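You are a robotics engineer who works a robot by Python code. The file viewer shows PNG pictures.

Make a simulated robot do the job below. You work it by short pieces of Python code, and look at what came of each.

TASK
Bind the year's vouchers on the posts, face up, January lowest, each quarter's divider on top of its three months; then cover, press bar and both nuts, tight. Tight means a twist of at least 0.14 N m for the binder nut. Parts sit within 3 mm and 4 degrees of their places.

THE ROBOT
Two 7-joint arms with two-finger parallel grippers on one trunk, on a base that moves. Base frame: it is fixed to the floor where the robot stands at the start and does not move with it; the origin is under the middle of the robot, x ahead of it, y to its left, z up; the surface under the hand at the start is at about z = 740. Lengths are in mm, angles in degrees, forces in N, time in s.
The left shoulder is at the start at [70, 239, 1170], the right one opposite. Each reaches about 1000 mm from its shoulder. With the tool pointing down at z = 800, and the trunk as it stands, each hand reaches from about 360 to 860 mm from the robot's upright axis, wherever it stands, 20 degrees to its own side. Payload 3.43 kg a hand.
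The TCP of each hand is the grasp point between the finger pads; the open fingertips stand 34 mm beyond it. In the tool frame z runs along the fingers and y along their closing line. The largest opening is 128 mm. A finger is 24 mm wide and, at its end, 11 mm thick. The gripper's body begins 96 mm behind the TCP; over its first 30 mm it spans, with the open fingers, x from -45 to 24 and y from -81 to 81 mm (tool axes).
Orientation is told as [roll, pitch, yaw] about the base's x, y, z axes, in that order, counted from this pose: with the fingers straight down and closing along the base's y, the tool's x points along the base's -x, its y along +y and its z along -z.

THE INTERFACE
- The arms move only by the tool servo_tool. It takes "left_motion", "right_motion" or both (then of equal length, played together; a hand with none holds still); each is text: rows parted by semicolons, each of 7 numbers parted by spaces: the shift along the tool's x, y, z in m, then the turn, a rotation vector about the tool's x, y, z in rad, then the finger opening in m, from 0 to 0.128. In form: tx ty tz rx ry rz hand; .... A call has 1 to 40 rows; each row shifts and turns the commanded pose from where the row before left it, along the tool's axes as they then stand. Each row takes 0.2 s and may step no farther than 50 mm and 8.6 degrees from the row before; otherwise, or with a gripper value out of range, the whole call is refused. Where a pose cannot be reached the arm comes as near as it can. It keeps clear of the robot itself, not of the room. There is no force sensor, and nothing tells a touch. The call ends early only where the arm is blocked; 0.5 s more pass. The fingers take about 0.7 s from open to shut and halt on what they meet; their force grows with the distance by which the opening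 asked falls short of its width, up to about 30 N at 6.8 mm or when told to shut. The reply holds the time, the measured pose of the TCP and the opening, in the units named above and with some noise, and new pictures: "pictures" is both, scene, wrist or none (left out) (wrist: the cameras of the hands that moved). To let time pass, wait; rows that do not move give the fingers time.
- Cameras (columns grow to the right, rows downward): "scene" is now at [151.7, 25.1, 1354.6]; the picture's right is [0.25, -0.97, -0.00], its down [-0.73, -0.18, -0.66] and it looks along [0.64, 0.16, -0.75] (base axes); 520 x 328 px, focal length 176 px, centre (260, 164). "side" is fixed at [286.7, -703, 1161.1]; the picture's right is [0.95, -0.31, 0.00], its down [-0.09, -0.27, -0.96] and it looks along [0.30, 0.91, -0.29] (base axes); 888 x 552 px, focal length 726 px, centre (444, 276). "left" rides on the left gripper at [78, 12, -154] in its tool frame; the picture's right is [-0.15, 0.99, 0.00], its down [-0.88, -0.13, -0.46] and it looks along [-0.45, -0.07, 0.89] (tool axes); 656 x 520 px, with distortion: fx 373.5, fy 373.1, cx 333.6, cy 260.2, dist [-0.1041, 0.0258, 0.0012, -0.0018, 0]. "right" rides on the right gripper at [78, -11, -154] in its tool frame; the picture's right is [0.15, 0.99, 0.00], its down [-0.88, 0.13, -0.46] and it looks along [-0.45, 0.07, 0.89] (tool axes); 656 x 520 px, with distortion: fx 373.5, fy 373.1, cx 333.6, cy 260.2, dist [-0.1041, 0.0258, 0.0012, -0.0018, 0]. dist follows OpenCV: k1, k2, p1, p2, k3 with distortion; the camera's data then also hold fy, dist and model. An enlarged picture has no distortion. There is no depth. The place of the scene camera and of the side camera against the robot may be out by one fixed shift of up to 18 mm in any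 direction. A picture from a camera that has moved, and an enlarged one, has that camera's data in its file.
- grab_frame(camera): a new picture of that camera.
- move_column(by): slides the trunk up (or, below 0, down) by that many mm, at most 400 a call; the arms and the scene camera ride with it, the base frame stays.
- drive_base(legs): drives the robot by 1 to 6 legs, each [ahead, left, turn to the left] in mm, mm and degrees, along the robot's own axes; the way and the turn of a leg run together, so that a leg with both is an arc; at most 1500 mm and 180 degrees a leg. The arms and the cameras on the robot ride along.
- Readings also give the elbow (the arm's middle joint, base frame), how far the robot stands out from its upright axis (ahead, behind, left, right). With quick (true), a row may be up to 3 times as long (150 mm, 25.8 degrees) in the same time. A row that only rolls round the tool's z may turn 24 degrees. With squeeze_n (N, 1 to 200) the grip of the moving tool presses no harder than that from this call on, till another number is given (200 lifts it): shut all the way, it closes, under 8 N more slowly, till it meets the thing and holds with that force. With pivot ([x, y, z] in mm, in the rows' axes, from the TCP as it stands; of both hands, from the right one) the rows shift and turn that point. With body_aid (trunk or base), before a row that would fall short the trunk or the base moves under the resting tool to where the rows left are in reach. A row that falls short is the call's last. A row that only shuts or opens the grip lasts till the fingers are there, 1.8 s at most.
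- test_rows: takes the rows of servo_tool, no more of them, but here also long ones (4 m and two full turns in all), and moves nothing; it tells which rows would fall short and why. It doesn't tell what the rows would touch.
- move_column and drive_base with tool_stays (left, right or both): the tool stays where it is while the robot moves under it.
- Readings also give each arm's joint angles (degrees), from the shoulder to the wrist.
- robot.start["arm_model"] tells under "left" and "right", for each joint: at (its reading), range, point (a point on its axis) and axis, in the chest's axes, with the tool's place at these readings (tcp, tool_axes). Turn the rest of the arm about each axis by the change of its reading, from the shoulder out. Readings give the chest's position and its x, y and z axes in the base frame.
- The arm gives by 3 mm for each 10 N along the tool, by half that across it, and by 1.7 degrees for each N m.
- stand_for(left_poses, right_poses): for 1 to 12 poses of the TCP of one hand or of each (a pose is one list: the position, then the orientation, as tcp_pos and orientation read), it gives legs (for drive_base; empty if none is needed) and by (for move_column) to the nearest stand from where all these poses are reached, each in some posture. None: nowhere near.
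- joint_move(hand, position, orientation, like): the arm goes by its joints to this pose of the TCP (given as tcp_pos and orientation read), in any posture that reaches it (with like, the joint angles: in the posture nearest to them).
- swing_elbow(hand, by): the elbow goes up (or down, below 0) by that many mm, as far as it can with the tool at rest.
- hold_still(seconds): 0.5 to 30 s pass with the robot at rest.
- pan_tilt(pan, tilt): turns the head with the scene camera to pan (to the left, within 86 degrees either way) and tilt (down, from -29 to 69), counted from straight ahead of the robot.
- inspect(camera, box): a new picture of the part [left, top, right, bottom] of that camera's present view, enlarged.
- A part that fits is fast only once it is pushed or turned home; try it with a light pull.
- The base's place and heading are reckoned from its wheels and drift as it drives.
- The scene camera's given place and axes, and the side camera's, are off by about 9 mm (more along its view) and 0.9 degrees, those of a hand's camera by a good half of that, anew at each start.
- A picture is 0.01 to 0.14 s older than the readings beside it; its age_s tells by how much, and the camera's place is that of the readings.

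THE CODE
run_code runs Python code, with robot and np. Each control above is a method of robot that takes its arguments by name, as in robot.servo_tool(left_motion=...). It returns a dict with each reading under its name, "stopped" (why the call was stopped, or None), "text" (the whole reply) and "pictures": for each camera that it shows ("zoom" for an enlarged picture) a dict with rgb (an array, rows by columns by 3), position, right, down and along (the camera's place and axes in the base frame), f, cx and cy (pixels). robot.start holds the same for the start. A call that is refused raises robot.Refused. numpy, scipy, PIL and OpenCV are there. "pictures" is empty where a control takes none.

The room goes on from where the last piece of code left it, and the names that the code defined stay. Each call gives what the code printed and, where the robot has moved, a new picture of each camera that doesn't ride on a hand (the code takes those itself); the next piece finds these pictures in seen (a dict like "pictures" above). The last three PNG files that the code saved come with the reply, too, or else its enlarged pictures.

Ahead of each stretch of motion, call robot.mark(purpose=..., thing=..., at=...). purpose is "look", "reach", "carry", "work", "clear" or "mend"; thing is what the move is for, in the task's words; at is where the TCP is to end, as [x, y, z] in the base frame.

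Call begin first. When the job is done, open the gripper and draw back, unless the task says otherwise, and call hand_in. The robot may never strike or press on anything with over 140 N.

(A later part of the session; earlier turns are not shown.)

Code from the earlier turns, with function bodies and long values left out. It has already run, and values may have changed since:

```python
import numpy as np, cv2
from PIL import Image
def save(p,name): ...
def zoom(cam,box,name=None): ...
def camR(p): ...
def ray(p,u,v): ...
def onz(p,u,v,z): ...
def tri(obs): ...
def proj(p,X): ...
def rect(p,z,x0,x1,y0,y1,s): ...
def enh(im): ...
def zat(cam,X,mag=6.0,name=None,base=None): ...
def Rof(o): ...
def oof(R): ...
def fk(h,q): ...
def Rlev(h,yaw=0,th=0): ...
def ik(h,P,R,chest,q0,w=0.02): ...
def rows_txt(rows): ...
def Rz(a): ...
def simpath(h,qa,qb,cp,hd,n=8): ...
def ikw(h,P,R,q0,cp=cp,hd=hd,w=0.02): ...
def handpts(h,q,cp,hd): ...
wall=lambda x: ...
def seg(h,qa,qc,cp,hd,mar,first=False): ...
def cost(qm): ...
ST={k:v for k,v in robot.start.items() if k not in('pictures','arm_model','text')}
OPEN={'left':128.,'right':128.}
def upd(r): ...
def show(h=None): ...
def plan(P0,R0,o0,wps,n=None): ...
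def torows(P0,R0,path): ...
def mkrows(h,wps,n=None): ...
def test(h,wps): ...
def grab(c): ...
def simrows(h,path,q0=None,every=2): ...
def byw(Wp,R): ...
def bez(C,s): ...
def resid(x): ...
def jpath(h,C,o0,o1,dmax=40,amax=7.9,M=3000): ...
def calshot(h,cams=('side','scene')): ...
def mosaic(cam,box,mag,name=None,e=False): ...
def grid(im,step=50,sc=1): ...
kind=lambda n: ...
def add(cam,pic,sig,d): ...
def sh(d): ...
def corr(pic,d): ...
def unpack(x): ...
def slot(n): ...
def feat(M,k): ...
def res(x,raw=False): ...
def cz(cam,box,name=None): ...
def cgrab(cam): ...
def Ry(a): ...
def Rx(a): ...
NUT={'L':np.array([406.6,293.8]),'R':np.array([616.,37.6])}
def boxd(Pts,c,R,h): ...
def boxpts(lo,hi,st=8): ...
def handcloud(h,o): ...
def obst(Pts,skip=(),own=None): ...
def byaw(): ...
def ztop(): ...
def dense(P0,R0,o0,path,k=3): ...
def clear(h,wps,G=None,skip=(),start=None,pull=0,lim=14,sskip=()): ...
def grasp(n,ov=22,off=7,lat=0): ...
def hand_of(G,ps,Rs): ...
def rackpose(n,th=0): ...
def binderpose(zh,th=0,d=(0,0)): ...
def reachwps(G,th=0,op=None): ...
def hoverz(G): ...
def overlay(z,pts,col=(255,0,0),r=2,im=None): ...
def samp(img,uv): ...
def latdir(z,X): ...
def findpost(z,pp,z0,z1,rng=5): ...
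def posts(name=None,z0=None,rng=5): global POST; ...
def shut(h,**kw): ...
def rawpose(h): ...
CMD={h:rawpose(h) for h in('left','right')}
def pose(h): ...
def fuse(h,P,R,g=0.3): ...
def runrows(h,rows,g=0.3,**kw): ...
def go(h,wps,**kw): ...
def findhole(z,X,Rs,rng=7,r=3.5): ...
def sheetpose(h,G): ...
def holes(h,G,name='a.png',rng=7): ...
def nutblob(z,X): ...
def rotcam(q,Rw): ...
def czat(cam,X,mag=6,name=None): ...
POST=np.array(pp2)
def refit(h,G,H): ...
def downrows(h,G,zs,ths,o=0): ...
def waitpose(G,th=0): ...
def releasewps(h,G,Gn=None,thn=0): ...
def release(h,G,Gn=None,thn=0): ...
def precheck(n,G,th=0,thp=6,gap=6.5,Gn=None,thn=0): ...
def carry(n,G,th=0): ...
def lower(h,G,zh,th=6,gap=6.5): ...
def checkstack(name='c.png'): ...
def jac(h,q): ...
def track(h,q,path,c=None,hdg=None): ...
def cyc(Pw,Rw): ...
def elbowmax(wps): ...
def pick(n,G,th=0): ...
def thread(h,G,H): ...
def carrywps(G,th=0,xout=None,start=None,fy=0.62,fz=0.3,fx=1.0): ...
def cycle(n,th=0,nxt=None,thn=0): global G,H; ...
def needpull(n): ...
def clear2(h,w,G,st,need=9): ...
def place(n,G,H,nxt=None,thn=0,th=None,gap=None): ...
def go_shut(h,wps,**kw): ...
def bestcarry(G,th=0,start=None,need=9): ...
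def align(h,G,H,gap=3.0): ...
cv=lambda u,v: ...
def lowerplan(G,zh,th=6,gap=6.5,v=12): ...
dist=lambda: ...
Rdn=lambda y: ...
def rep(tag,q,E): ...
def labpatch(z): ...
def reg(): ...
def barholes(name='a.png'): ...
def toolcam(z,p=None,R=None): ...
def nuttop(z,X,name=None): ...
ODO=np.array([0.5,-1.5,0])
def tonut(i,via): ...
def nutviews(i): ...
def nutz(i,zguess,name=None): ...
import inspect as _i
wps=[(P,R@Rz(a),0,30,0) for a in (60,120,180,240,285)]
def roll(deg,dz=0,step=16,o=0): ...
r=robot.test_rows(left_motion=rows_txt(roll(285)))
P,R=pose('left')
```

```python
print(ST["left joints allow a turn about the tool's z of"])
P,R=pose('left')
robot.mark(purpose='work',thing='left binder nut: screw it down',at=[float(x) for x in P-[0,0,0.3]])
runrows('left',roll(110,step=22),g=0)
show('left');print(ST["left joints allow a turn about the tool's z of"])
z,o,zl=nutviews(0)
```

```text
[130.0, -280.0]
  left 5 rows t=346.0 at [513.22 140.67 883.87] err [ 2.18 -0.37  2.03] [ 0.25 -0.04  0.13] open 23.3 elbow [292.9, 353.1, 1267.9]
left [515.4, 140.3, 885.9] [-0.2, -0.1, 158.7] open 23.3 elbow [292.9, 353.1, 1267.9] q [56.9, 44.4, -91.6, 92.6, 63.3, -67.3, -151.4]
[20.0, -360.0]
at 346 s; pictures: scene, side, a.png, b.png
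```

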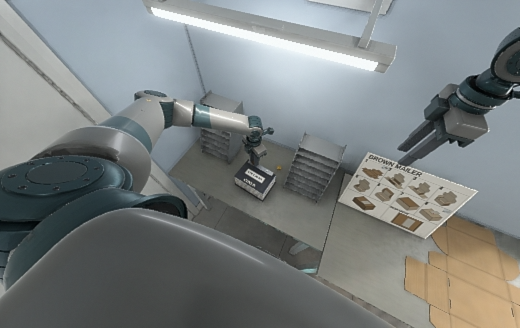

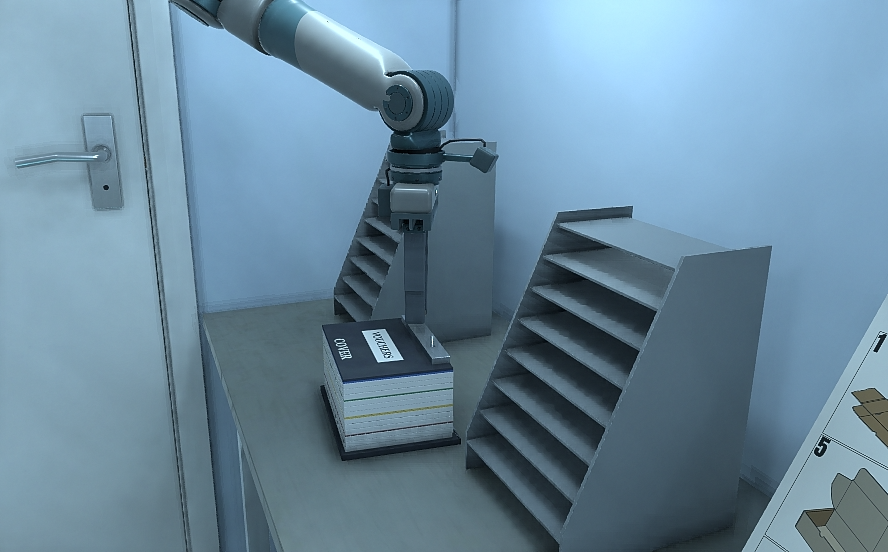

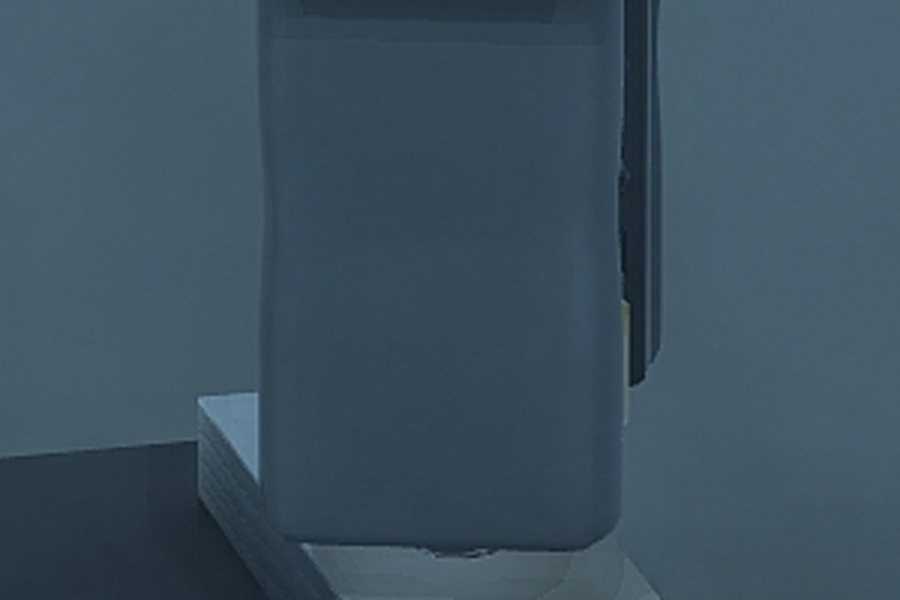

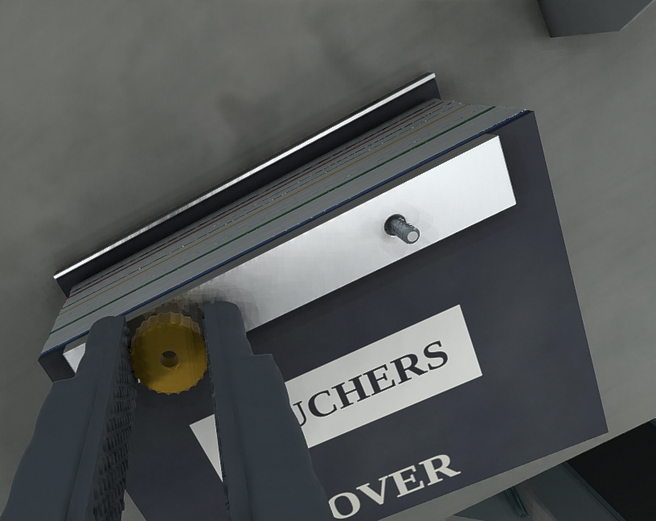

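```python
P,R=pose('left')
robot.mark(purpose='work',thing='left binder nut: turn the hand back for the next stroke',at=[float(x) for x in P])
runrows('left',[[0]*6+[0.038]]+roll(-320,step=23,o=38),g=0)
show('left');print(ST["left joints allow a turn about the tool's z of"]);print(nutz(0,862))
z,o,zl=nutviews(0)
```

```text
left 15 rows t=350.2 at [513.22 140.67 883.87] err [ 1.68 -0.07  1.53] [-0.12  0.2   0.33] open 38.4 elbow [193.8, 258.8, 1106.9]
left [514.9, 140.6, 885.4] [0.3, 0.0, 118.9] open 38.4 elbow [193.8, 258.8, 1106.9] q [22.3, 28.8, -30.7, 92.4, 35.6, -97.5, 142.7]
[340.0, -70.0]
(np.float64(862.2940370511185), np.float64(0.11146209547704782), np.float64(0.3847711235241311))
at 350 s; pictures: scene, side, a.png, b.png
```

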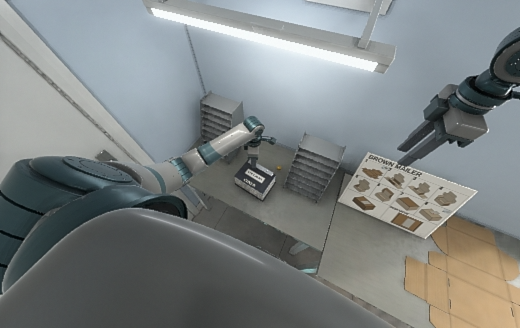

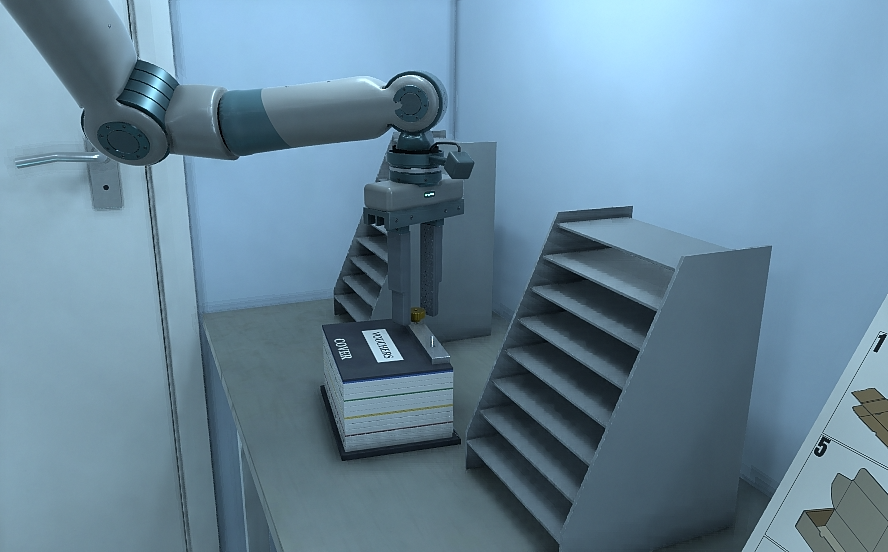

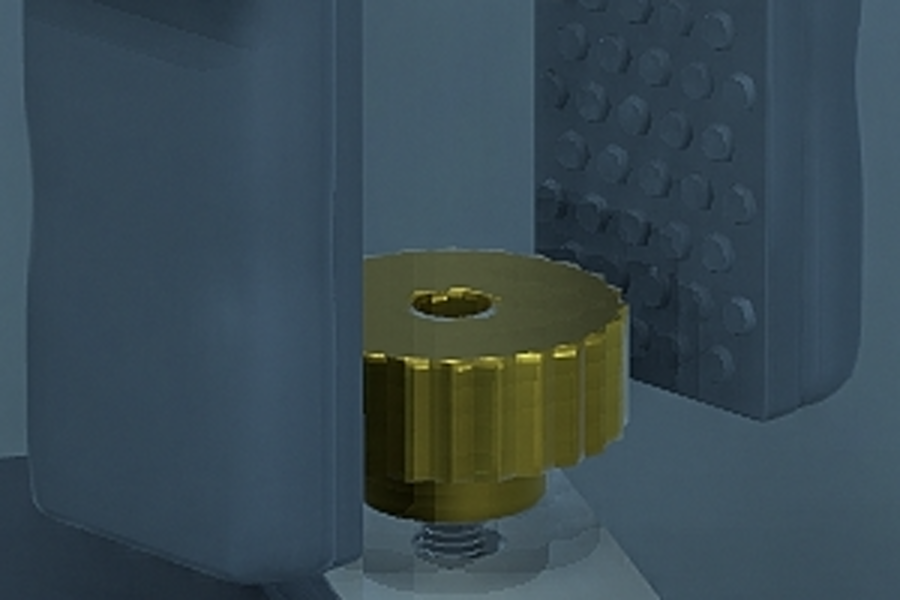

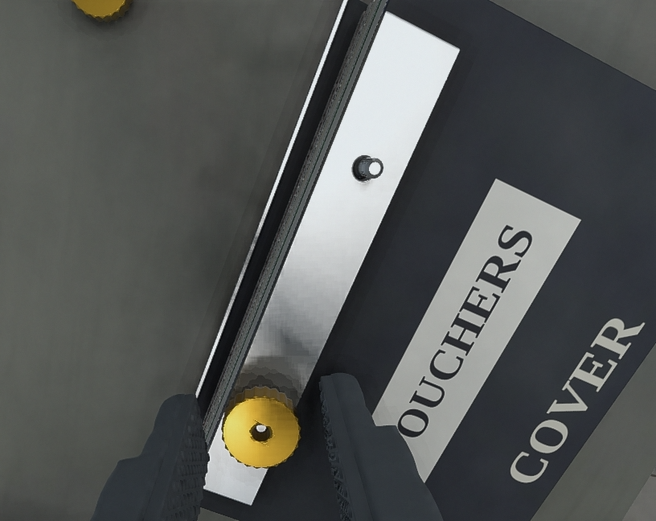

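```python
def stroke(i,deg=320,dz=0.7,back=True,name='left'):
    P,R=pose('left')
    robot.mark(purpose='work',thing=name+' binder nut: screw it down',at=[float(x) for x in P])
    runrows('left',[[0]*7]+roll(deg,step=23),g=0)
    if back:
        robot.mark(purpose='work',thing=name+' binder nut: turn the hand back for the next stroke',at=[float(x) for x in P-[0,0,dz]])
        runrows('left',[[0]*6+[0.038]]+roll(-(deg-8),step=24,o=38)+roll(-8,dz,o=38),g=0)
def nutoff(zt,X):
    zl=czat('left',X,4);tc=toolcam(zl);im=zl['rgb'].astype(float)
    m=(im[...,0]-im[...,2]>45)
    return zl,tc,m
zs=[]
for k in range(3):
    stroke(0,dz=0.9)
    zz=nutz(0,861.6-0.7*k);print('nut',zz);zs.append(zz[0])
    if k and not 0.45<zs[-2]-zs[-1]<1.0: break
    if not k and not 0.45<862.29-zs[-1]<1.0: break
show('left');z,o,zl=nutviews(0)
```

```text
left 15 rows t=354.0 at [513.22 140.67 883.87] err [ 1.18  0.13 -0.27] [ 0.31 -0.17 -0.07] open 22.3 elbow [290.3, 354.6, 1269.1]
  left 15 rows t=357.9 at [513.22 140.67 882.97] err [-0.02 -0.27  0.23] [ 0.03 -0.06  0.23] open 38.3 elbow [195.8, 263.9, 1104.0]
nut (np.float64(861.5962376971479), np.float64(0.07187653491093036), np.float64(0.45555323886757143))
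  left 15 rows t=361.7 at [513.22 140.67 882.97] err [ 1.78 -1.07  0.63] [ 0.14 -0.32 -0.07] open 22.3 elbow [289.0, 355.8, 1269.5]
  left 15 rows t=365.5 at [513.22 140.67 882.07] err [ 0.28 -0.87  1.23] [ 0.38  0.13 -0.17] open 38.3 elbow [193.7, 261.7, 1106.3]
nut (np.float64(860.8845580878583), np.float64(-0.058666429625715964), np.float64(0.4198889865434965))
  left 15 rows t=369.4 at [513.22 140.67 882.07] err [0.78 0.43 0.33] [0.19 0.09 0.03] open 22.4 elbow [295.0, 352.2, 1271.2]
  left 15 rows t=373.9 at [513.22 140.67 881.17] err [0.58 1.53 1.43] [ 0.12 -0.24  0.13] open 38.0 elbow [195.2, 265.4, 1110.8]
nut (np.float64(860.1062963861782), np.float64(-0.27006659358886365), np.float64(0.43596361488868884))
left [513.8, 142.2, 882.6] [-0.2, 0.0, 118.7] open 38.0 elbow [195.2, 265.4, 1110.8] q [23.1, 29.9, -32.9, 92.1, 36.7, -96.0, 143.9]
at 374 s; pictures: scene, side, a.png, b.png
```

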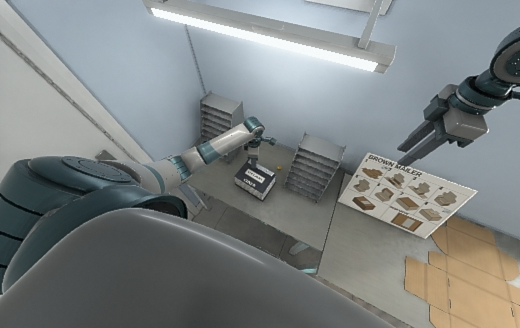

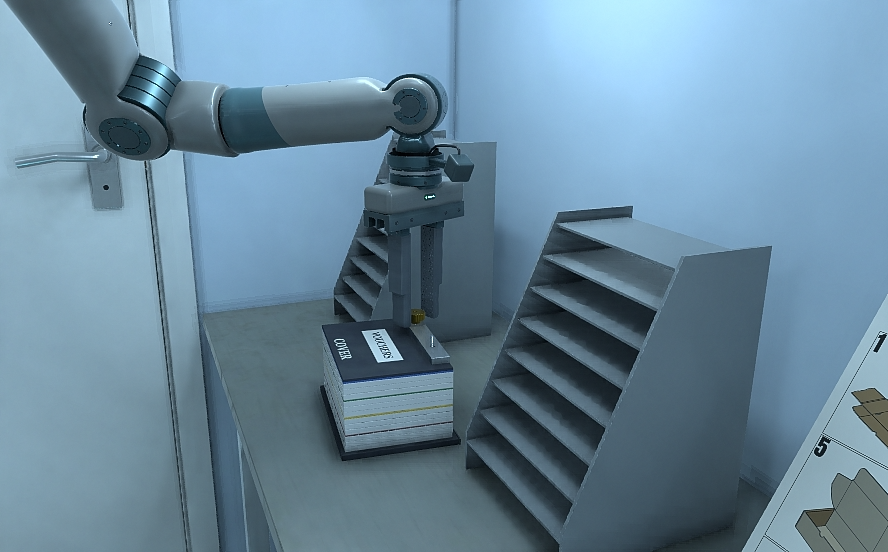

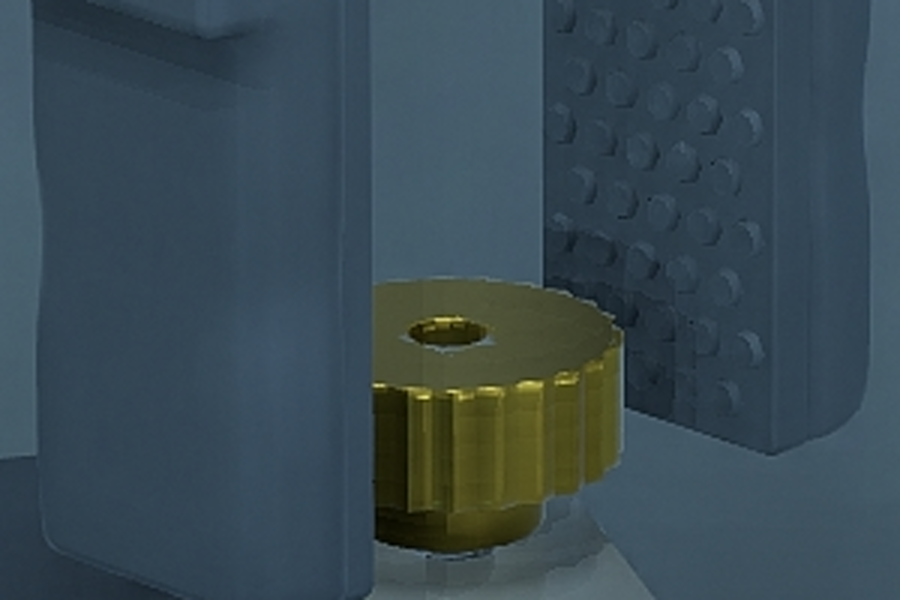

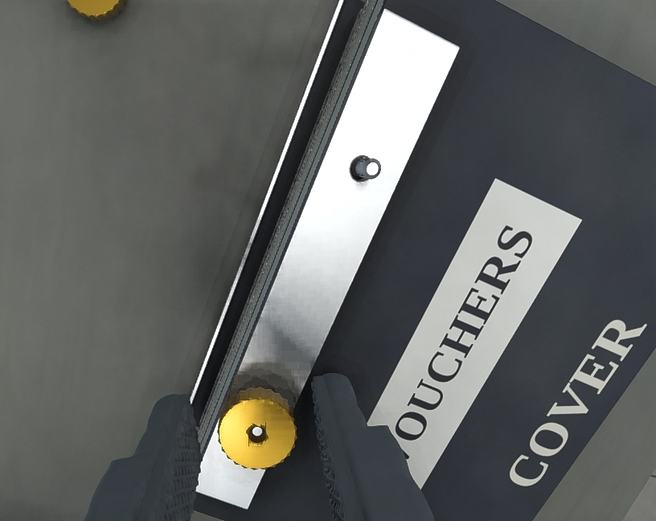

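```python
import cv2
BOX=[300,300,480,480]
def binderpic():
    return robot.inspect(camera='side',box=BOX)['pictures']['zoom']
B0=binderpic();print(B0['rgb'].shape,B0['f'])
Image.fromarray(B0['rgb']).save('c.png')
stroke(0,dz=0.7)
print('nut',nutz(0,859.4))
B1=binderpic()
z,o,zl=nutviews(0)
Image.fromarray(B1['rgb']).save('c.png')
```

```text
(552, 888, 3) 2225.0
  left 15 rows t=377.7 at [513.22 140.67 881.17] err [0.28 0.53 0.63] [ 0.25 -0.04  0.03] open 23.2 elbow [290.7, 353.8, 1270.2]
  left 15 rows t=381.5 at [513.22 140.67 880.47] err [ 1.68 -0.77  0.53] [-0.19 -0.07  0.23] open 38.3 elbow [197.6, 266.6, 1112.5]
nut (np.float64(859.7106512175333), np.float64(-0.17315075603480987), np.float64(0.4907667339115038))
at 381 s; pictures: scene, side, a.png, b.png, c.png
```

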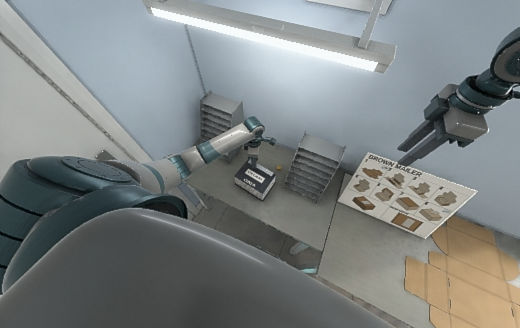

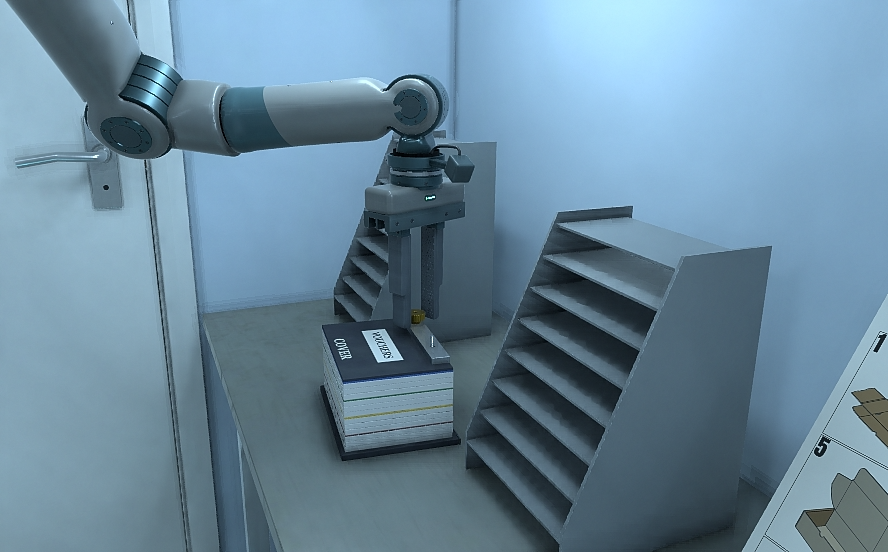

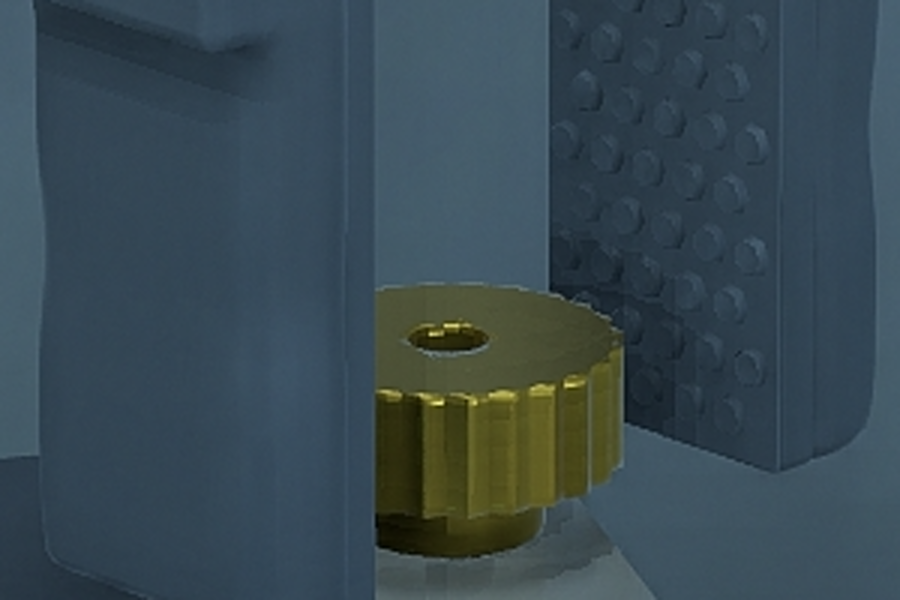

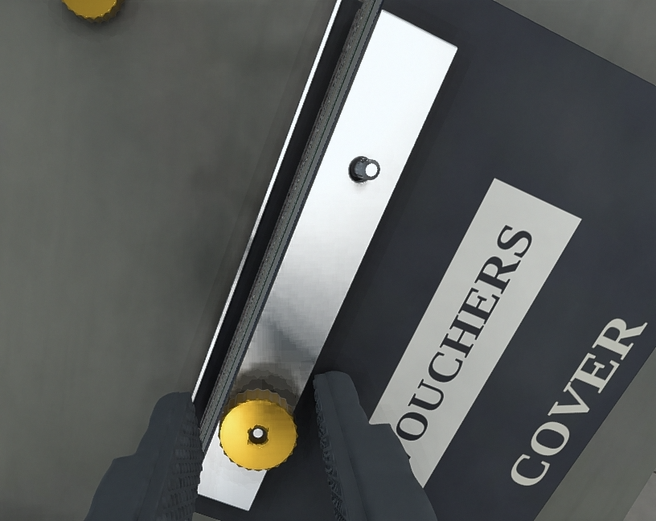

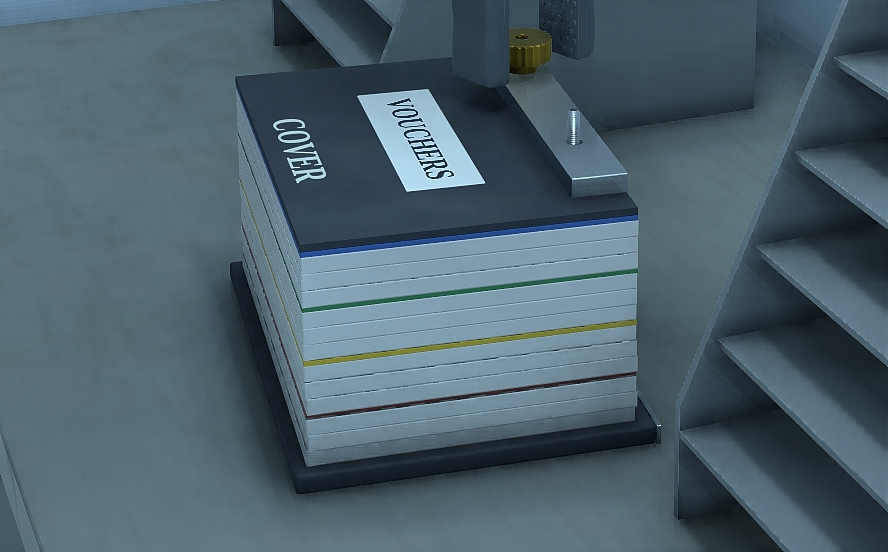

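```python
def shiftat(A,B,u,v,w=30):
    a=cv2.cvtColor(A['rgb'],cv2.COLOR_RGB2GRAY).astype(np.float32)[v-w:v+w,u-w:u+w];b=cv2.cvtColor(B['rgb'],cv2.COLOR_RGB2GRAY).astype(np.float32)[v-w:v+w,u-w:u+w]
    M=np.eye(2,3,dtype=np.float32)
    try: cc,M=cv2.findTransformECC(a,b,M,cv2.MOTION_TRANSLATION,(3,100,1e-5),None,3)
    except Exception as e: return None
    return np.round(M[:,2],2)
SP={'base FL':(300,485),'base FR':(650,430),'base BL':(238,268),'label':(420,140),'bar end':(600,180),'post':(574,125),'rack':(700,430)}
for k,(u,v) in SP.items(): print(k,shiftat(B0,B1,u,v))
X=np.r_[POST[0],848];ims=[czat('side',X) for _ in range(6)];z=ims[0]
im=np.mean([i['rgb'] for i in ims],0);u,v=proj(z,X).astype(int);print(u,v,z['f'])
c=im[v-70:v+70,u-100:u+100];c=np.clip((c-15)*2.3,0,255).astype(np.uint8)
Image.fromarray(c).resize((1000,700),Image.BICUBIC).save('a.png')
for zz in (844,845,846,859.7): print(zz,(proj(z,np.r_[POST[0],zz])-[u-100,v-70])*5)
X=np.r_[POST[1],848];z2=czat('side',X);u,v=proj(z2,X).astype(int)
Image.fromarray(np.clip((z2['rgb'][v-70:v+70,u-100:u+100]-15.)*1.6,0,255).astype(np.uint8)).resize((1000,700),Image.BICUBIC).save('b.png')
for zz in (844,845,857.2): print(zz,(proj(z2,np.r_[POST[1],zz])-[u-100,v-70])*5)
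```

```text
base FL [ 0.07 -0.04]
base FR [0.08 0.02]
base BL [ 0.05 -0.03]
label [ 0.17 -0.02]
bar end [0.16 0.02]
post [ 0.1  -0.06]
rack [-0.02 -0.01]
441 273 4353.2
844 [501.18 442.83]
845 [501.11 420.88]
846 [501.04 398.92]
859.7 [500.07  96.66]
844 [503.06 445.16]
845 [503.15 421.56]
857.2 [504.26 132.38]
at 381 s; pictures: a.png, b.png
```

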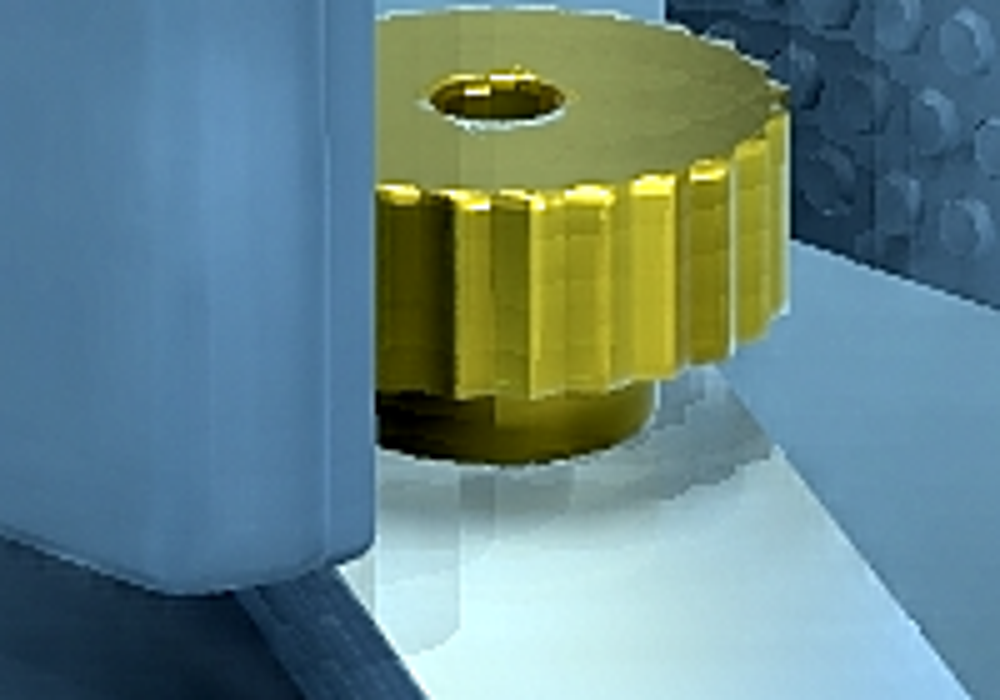

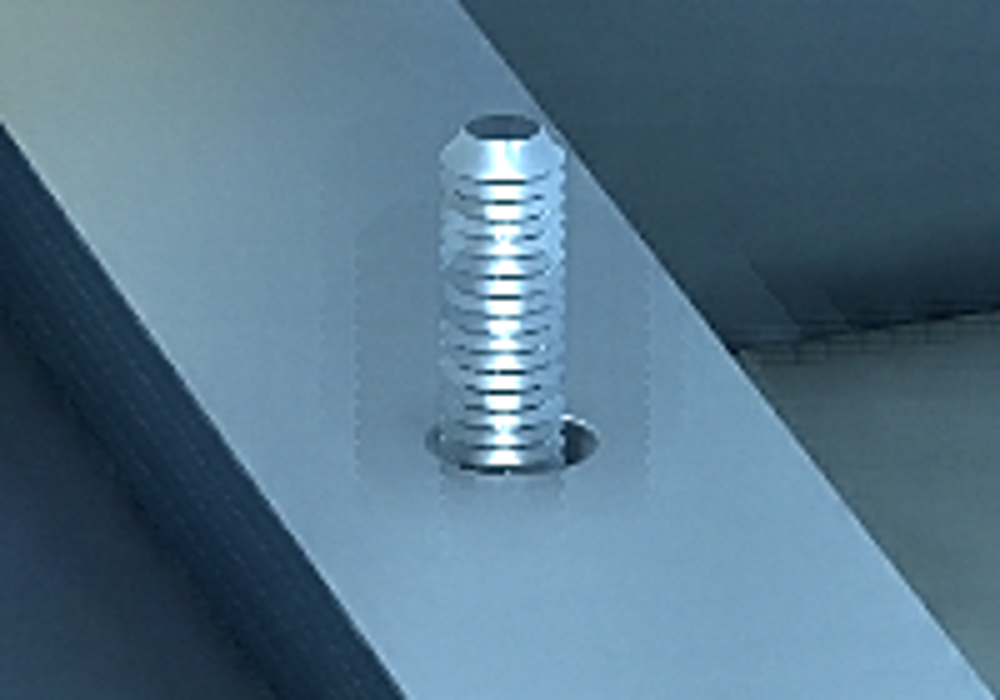

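```python
def knurl(i,ztop,cam='left',n=3):
    """angle of the nut's teeth (base frame yaw, mod 15) from the outline of its top"""
    X=np.r_[POST[i],ztop];ims=[czat(cam,X,6) for _ in range(n)];z=ims[0];z=dict(z);z['rgb']=np.mean([a['rgb'] for a in ims],0).astype(np.uint8);return z
def yawread(n=12):
    ys=[]
    for _ in range(n):
        r=robot.grab_frame(camera='left')
        if 'left_orientation' in r: ys.append(r['left_orientation'][2])
    return (np.mean(ys),np.std(ys)) if ys else None
def crop(z,X,w,h,sc):
    u,v=proj(z,X).astype(int);return np.array(Image.fromarray(z['rgb'][max(0,v-h):v+h,max(0,u-w):u+w]).resize((2*w*sc,2*h*sc),Image.BICUBIC))
P,R=pose('left')
robot.mark(purpose='work',thing='left binder nut: tighten it',at=[float(x) for x in P])
runrows('left',[[0]*7],g=0)
K0=knurl(0,859.7);S0=knurl(0,859.7,'side');y0=yawread();print(y0)
runrows('left',roll(7),g=0)
K1=knurl(0,859.7);S1=knurl(0,859.7,'side');y1=yawread();print(y1)
Image.fromarray(np.hstack([K0['rgb'][60:460,130:530],K1['rgb'][60:460,130:530]])).save('a.png')
X=np.r_[POST[0],853]
Image.fromarray(np.clip((np.hstack([crop(S0,X,80,70,3),crop(S1,X,80,70,3)])-15.)*2,0,255).astype(np.uint8)).save('b.png')
```

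```text
left 1 rows t=382.0 at [513.22 140.67 880.47] err [ 1.88 -0.37  0.53] [-0.19 -0.07  0.23] open 23.9 elbow [197.6, 266.6, 1112.5]
None
  left 1 rows t=382.7 at [513.22 140.67 880.47] err [1.88 0.63 0.43] [-0.08  0.22 -0.07] open 23.1 elbow [198.6, 271.9, 1114.8]
None
at 383 s; pictures: scene, side, a.png, b.png
```

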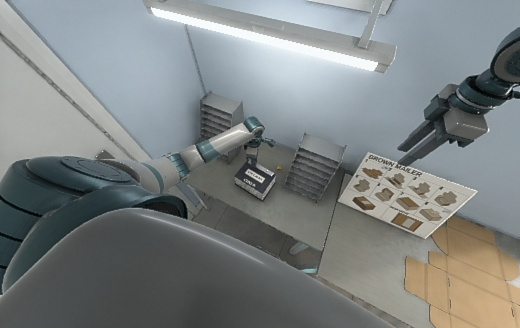

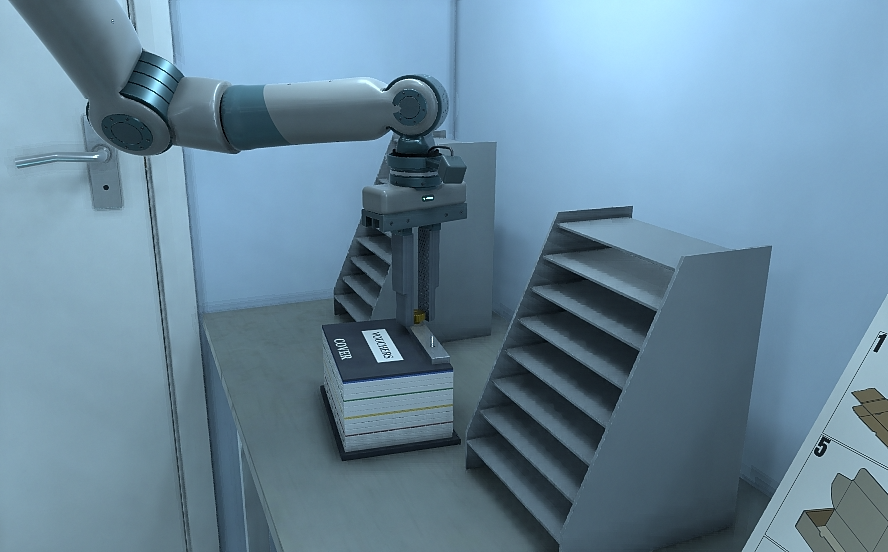

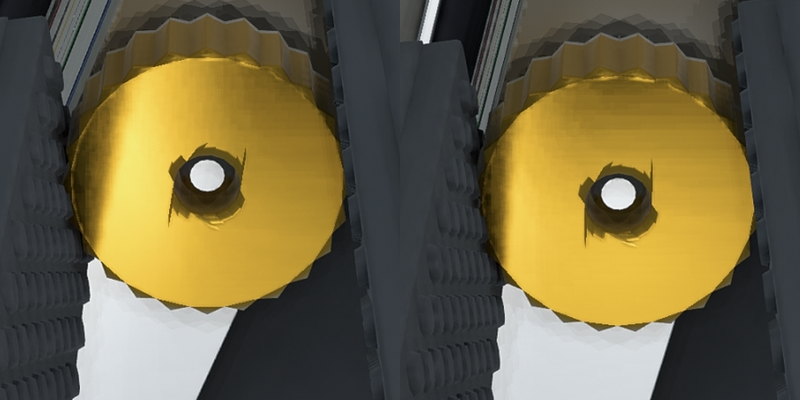

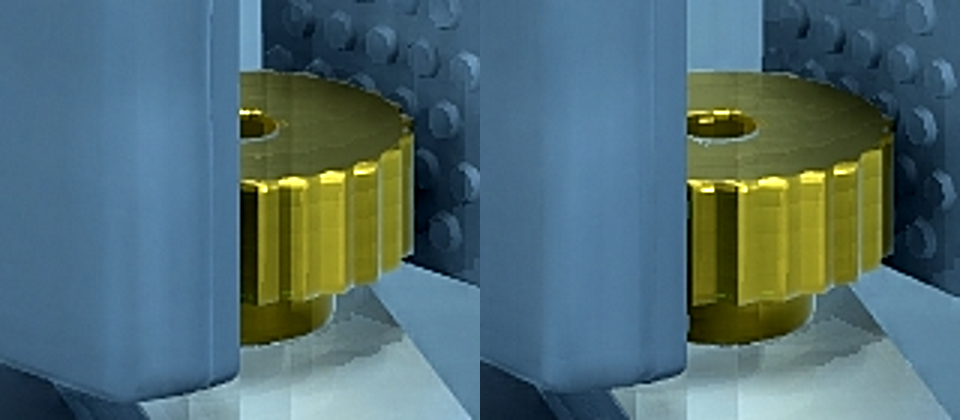

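```python
import types
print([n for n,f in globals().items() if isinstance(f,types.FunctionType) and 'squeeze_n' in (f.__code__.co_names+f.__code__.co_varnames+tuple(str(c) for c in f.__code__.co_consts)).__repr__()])
r=robot.grab_frame(camera='left');print(r['text']);print(r.keys())
Image.fromarray(np.hstack([K0['rgb'],K1['rgb']])).save('a.png')
from scipy.ndimage import map_coordinates
def edgeang(K,vs):
    g=K['rgb'].astype(float).mean(2);pts=[]
    for v in vs:
        row=g[v-1:v+2].mean(0);d=row[:-2]-row[2:];d[:230]=0;d[420:]=0;u=np.argmax(d);w=np.clip(d[u-3:u+4],0,None);pts.append(((np.arange(u-3,u+4)*w).sum()/w.sum()+1,v))
    tc=toolcam(K);Q=np.array([onz(tc,u,v,881.7-844) for u,v in pts]);c=np.polyfit(Q[:,0],Q[:,1],1)
    return np.degrees(np.arctan(c[0])),np.std(Q[:,1]-np.polyval(c,Q[:,0])),np.ptp(Q[:,0])
print(edgeang(K0,range(385,515)),edgeang(K1,range(398,515)))
```

```text
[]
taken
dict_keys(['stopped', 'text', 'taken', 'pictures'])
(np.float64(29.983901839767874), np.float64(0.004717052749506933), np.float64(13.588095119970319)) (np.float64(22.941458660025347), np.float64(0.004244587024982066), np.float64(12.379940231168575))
at 383 s; pictures: a.png
```

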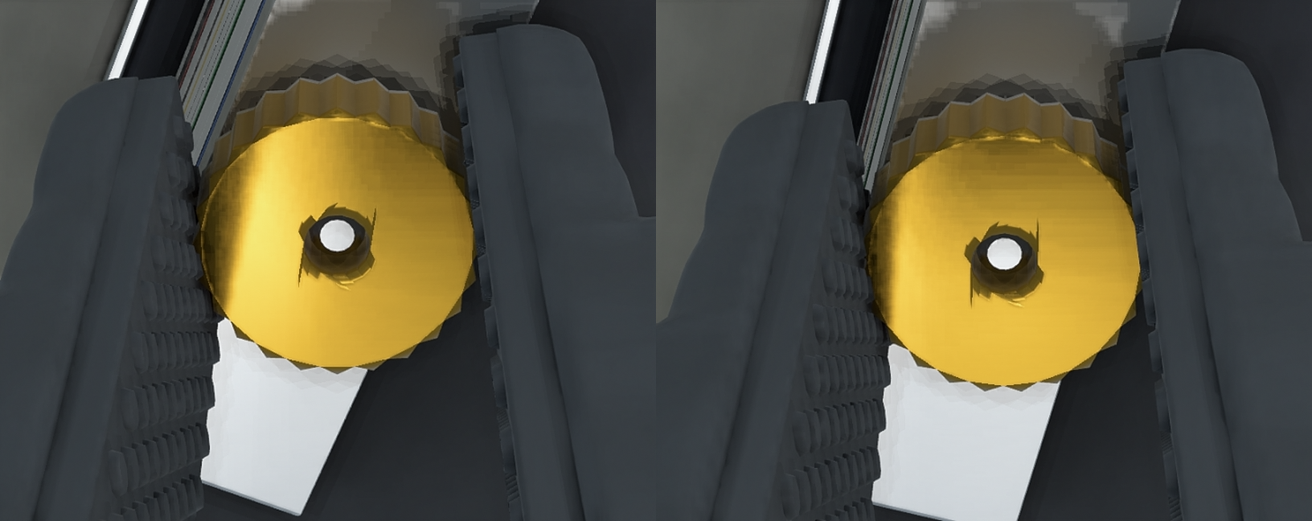

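```python
P,R=pose('left');X=np.r_[POST[0],853]
Sa=czat('side',X);Ba=binderpic()
robot.mark(purpose='work',thing='left binder nut: try it with a light pull',at=[float(x) for x in P+[0,0,4.5]])
r=runrows('left',[[0,0,-0.00225,0,0,0,0]]*2,g=0,squeeze_n=200)
Sb=czat('side',X);Bb=binderpic();Sc=czat('side',X)
print(r['text'])
u,v=proj(Sa,X).astype(int)
Image.fromarray(np.clip((np.hstack([crop(Sa,X,80,70,3),crop(Sb,X,80,70,3)])-15.)*2,0,255).astype(np.uint8)).save('b.png')
for S in (Sb,Sc): print('finger tip',shiftat(Sa,S,u-45,v+52,18),'pad',shiftat(Sa,S,u+40,v-70,18),'nut',shiftat(Sa,S,u+25,v,18))
for k,(u,v) in SP.items(): print(k,shiftat(Ba,Bb,u,v))
```

```text
left 2 rows t=383.4 at [513.22 140.67 884.97] err [ 1.88  0.63 -3.97] [-0.08  0.22 -0.17] open 23.1 elbow [195.1, 274.2, 1114.6]
time: 383.4
left_tcp_pos: [515.1, 141.3, 881.0]
left_orientation: [0.3, 0.0, 111.4]
left_opening: 23.1
left_joint angles: [24.0, 31.1, -35.2, 92.2, 38.5, -95.1, 138.2]
left_elbow: [195.1, 274.2, 1114.6]
right_tcp_pos: [543.6, -327.9, 1280.4]
right_orientation: [0.1, -0.2, 100.0]
right_opening: 39.9
right_joint angles: [81.8, 38.1, -67.2, 113.8, 91.0, -108.6, -21.2]
right_elbow: [440.6, -635.6, 1409.8]
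left joints allow a turn about the tool's z of: [340.0, -80.0]
trunk travel left (down, up): [-929.0, 11.0]
robot x, y, heading: [-14.8, -186.1, 4.3]
stands out: [621.0, 299.0, 532.0, 559.0]
chest position: [-8.1, -186.3, 1447.6]
chest axes: [[0.9973, 0.0732, -0.0049], [-0.0732, 0.9973, -0.0006], [0.0048, 0.001, 1.0]]
head pan, tilt: [28.0, 58.0]
finger tip [-0.45 -0.24] pad [-0.01  0.21] nut [-0.03 -0.05]
finger tip [-0.47 -0.24] pad [-0.01  0.18] nut [-0.05 -0.05]
base FL [0.08 0.15]
base FR [0.01 0.08]
base BL [0.01 0.04]
label [ 0.02 -0.01]
bar end [-0.   -0.01]
post [-0.03 -0.04]
rack [-0.03 -0.07]
at 383 s; pictures: scene, side, b.png
```

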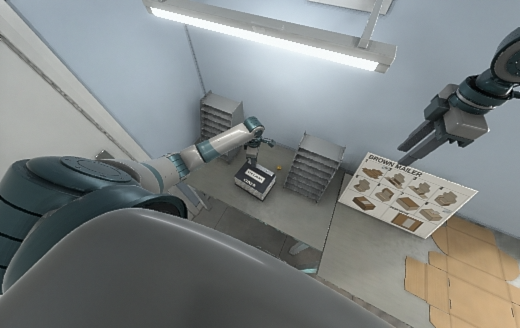

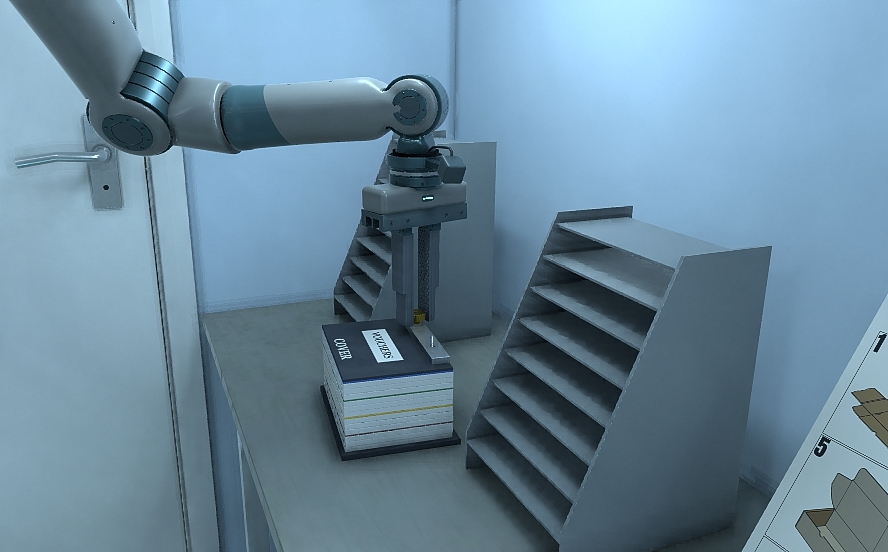

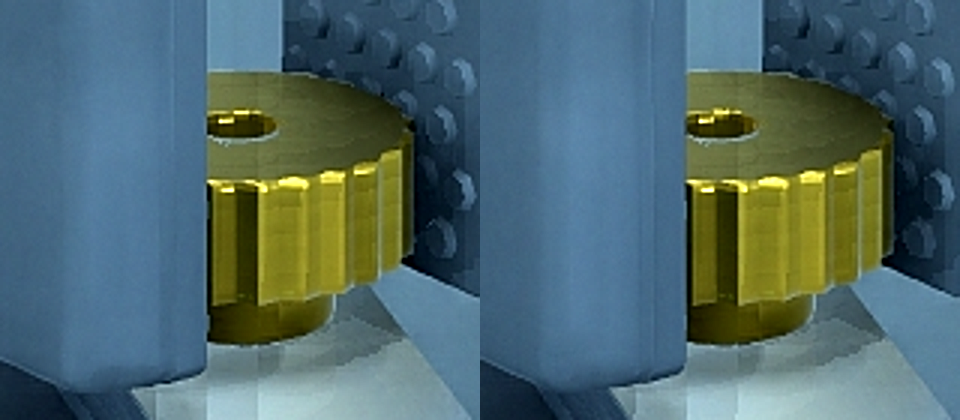

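```python
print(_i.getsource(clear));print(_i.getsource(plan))
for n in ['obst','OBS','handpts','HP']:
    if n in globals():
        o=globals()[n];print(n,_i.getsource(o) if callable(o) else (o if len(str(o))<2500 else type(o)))
K2=knurl(0,859.7);Image.fromarray(K2['rgb']).save('a.png')
print(edgeang(K2,range(410,515)))
print(NUT)
```

```text
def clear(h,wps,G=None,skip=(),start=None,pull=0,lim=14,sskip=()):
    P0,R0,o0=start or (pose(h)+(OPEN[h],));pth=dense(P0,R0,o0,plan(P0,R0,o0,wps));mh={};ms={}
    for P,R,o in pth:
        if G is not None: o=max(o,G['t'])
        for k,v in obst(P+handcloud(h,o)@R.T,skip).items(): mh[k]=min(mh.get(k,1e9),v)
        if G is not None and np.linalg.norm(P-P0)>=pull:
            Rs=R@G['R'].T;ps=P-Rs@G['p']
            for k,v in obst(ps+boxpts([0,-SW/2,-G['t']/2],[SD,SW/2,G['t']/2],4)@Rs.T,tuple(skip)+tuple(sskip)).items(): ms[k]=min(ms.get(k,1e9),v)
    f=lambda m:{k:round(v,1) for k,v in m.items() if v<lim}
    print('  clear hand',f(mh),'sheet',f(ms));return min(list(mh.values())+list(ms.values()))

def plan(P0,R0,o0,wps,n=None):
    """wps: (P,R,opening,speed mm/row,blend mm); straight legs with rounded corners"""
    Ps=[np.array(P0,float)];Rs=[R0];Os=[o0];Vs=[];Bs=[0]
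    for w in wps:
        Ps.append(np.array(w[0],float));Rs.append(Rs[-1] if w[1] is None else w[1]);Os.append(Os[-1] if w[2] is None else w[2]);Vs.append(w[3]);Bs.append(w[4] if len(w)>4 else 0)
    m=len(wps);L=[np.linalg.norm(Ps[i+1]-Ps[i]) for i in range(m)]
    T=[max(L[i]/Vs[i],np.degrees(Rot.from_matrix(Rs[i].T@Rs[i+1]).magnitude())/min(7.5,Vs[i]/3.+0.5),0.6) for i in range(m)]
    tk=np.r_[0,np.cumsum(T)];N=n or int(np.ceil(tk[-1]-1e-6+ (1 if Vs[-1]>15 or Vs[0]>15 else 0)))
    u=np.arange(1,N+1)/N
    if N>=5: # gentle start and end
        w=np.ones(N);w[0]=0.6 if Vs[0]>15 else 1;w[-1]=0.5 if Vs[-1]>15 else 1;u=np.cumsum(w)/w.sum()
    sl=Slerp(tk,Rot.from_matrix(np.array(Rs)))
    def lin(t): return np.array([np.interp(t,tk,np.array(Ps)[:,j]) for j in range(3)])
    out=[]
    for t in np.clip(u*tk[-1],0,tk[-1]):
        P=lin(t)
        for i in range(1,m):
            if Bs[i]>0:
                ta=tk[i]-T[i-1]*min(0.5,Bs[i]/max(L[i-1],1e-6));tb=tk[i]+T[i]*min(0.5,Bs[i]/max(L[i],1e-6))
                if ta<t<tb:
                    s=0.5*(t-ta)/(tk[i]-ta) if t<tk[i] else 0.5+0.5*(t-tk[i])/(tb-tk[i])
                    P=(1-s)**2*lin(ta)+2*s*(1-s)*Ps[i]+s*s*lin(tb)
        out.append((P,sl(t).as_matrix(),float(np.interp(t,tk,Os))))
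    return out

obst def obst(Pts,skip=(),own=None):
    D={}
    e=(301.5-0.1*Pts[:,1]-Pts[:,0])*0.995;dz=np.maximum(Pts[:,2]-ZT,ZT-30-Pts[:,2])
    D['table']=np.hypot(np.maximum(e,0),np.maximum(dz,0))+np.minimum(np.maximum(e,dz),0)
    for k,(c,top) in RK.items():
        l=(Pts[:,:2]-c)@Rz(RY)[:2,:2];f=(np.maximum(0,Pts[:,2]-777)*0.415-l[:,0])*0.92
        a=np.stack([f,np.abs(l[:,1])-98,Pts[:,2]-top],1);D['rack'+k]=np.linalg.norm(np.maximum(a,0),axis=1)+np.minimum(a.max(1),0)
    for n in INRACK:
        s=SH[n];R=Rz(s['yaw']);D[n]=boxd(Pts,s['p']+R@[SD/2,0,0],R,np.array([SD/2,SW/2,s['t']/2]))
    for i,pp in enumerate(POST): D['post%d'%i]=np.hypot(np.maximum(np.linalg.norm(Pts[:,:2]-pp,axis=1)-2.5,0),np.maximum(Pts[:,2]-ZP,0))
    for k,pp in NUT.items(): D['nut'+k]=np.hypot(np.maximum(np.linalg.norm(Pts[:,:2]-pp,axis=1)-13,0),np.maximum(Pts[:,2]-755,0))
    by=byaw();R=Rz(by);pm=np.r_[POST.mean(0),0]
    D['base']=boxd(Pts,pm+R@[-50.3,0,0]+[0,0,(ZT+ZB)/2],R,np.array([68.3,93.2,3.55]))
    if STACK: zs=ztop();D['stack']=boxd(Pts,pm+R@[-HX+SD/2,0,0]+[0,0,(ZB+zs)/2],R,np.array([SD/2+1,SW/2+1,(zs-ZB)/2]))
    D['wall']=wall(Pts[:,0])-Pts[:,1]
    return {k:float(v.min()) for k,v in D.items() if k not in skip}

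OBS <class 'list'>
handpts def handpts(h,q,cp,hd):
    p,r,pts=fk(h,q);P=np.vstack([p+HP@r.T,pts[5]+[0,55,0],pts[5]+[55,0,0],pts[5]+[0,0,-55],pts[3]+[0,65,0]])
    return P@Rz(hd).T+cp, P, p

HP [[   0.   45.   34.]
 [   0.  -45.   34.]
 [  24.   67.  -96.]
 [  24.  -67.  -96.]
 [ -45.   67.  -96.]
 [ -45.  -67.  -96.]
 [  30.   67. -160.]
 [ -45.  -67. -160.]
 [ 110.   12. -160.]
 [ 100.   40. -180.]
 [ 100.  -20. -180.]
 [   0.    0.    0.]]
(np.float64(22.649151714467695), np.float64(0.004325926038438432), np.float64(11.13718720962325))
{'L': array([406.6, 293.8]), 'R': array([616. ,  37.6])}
at 383 s; pictures: a.png
```

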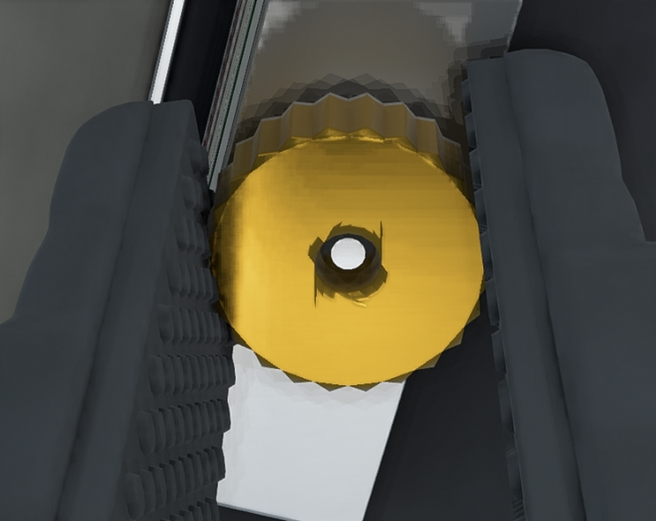

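```python
P,R=pose('left')
robot.mark(purpose='clear',thing='left binder nut',at=[float(x) for x in P])
runrows('left',[[0]*6+[0.042]],g=0)
K3=knurl(0,859.7);Image.fromarray(K3['rgb']).save('a.png')
print(edgeang(K3,range(410,500)));print(nutz(0,859.7))
P,R=pose('left');NR=np.r_[NUT['R'],0]
wps=[(P+[0,0,22],Rdn(100),42,14,8),(np.array([555,120,915.]),Rdn(10),42,30,25),(np.array([606,62,880.]),Rdn(-80),42,30,25),(NR+[0,0,808]+ODO,Rdn(-91),42,22)]
clear('left',wps,lim=30);print(elbowmax(wps));test('left',wps);print(len(mkrows('left',wps)))
```

```text
left 1 rows t=384.2 at [513.22 140.67 884.97] err [ 1.28 -0.77  1.03] [ 0.19 -0.21 -0.17] open 42.3 elbow [200.4, 276.5, 1114.4]
(np.float64(22.614128317424292), np.float64(0.004649687917047094), np.float64(9.432380592430704))
(np.float64(859.6943492427574), np.float64(-0.14309727261865304), np.float64(0.5211258807640764))
  clear hand {'rackright': 18.8, 'post0': 16.6, 'nutR': 20.4, 'stack': 18.4} sheet {}
301.0
31 rows: every row is in reach
31
at 384 s; pictures: scene, side, a.png
```

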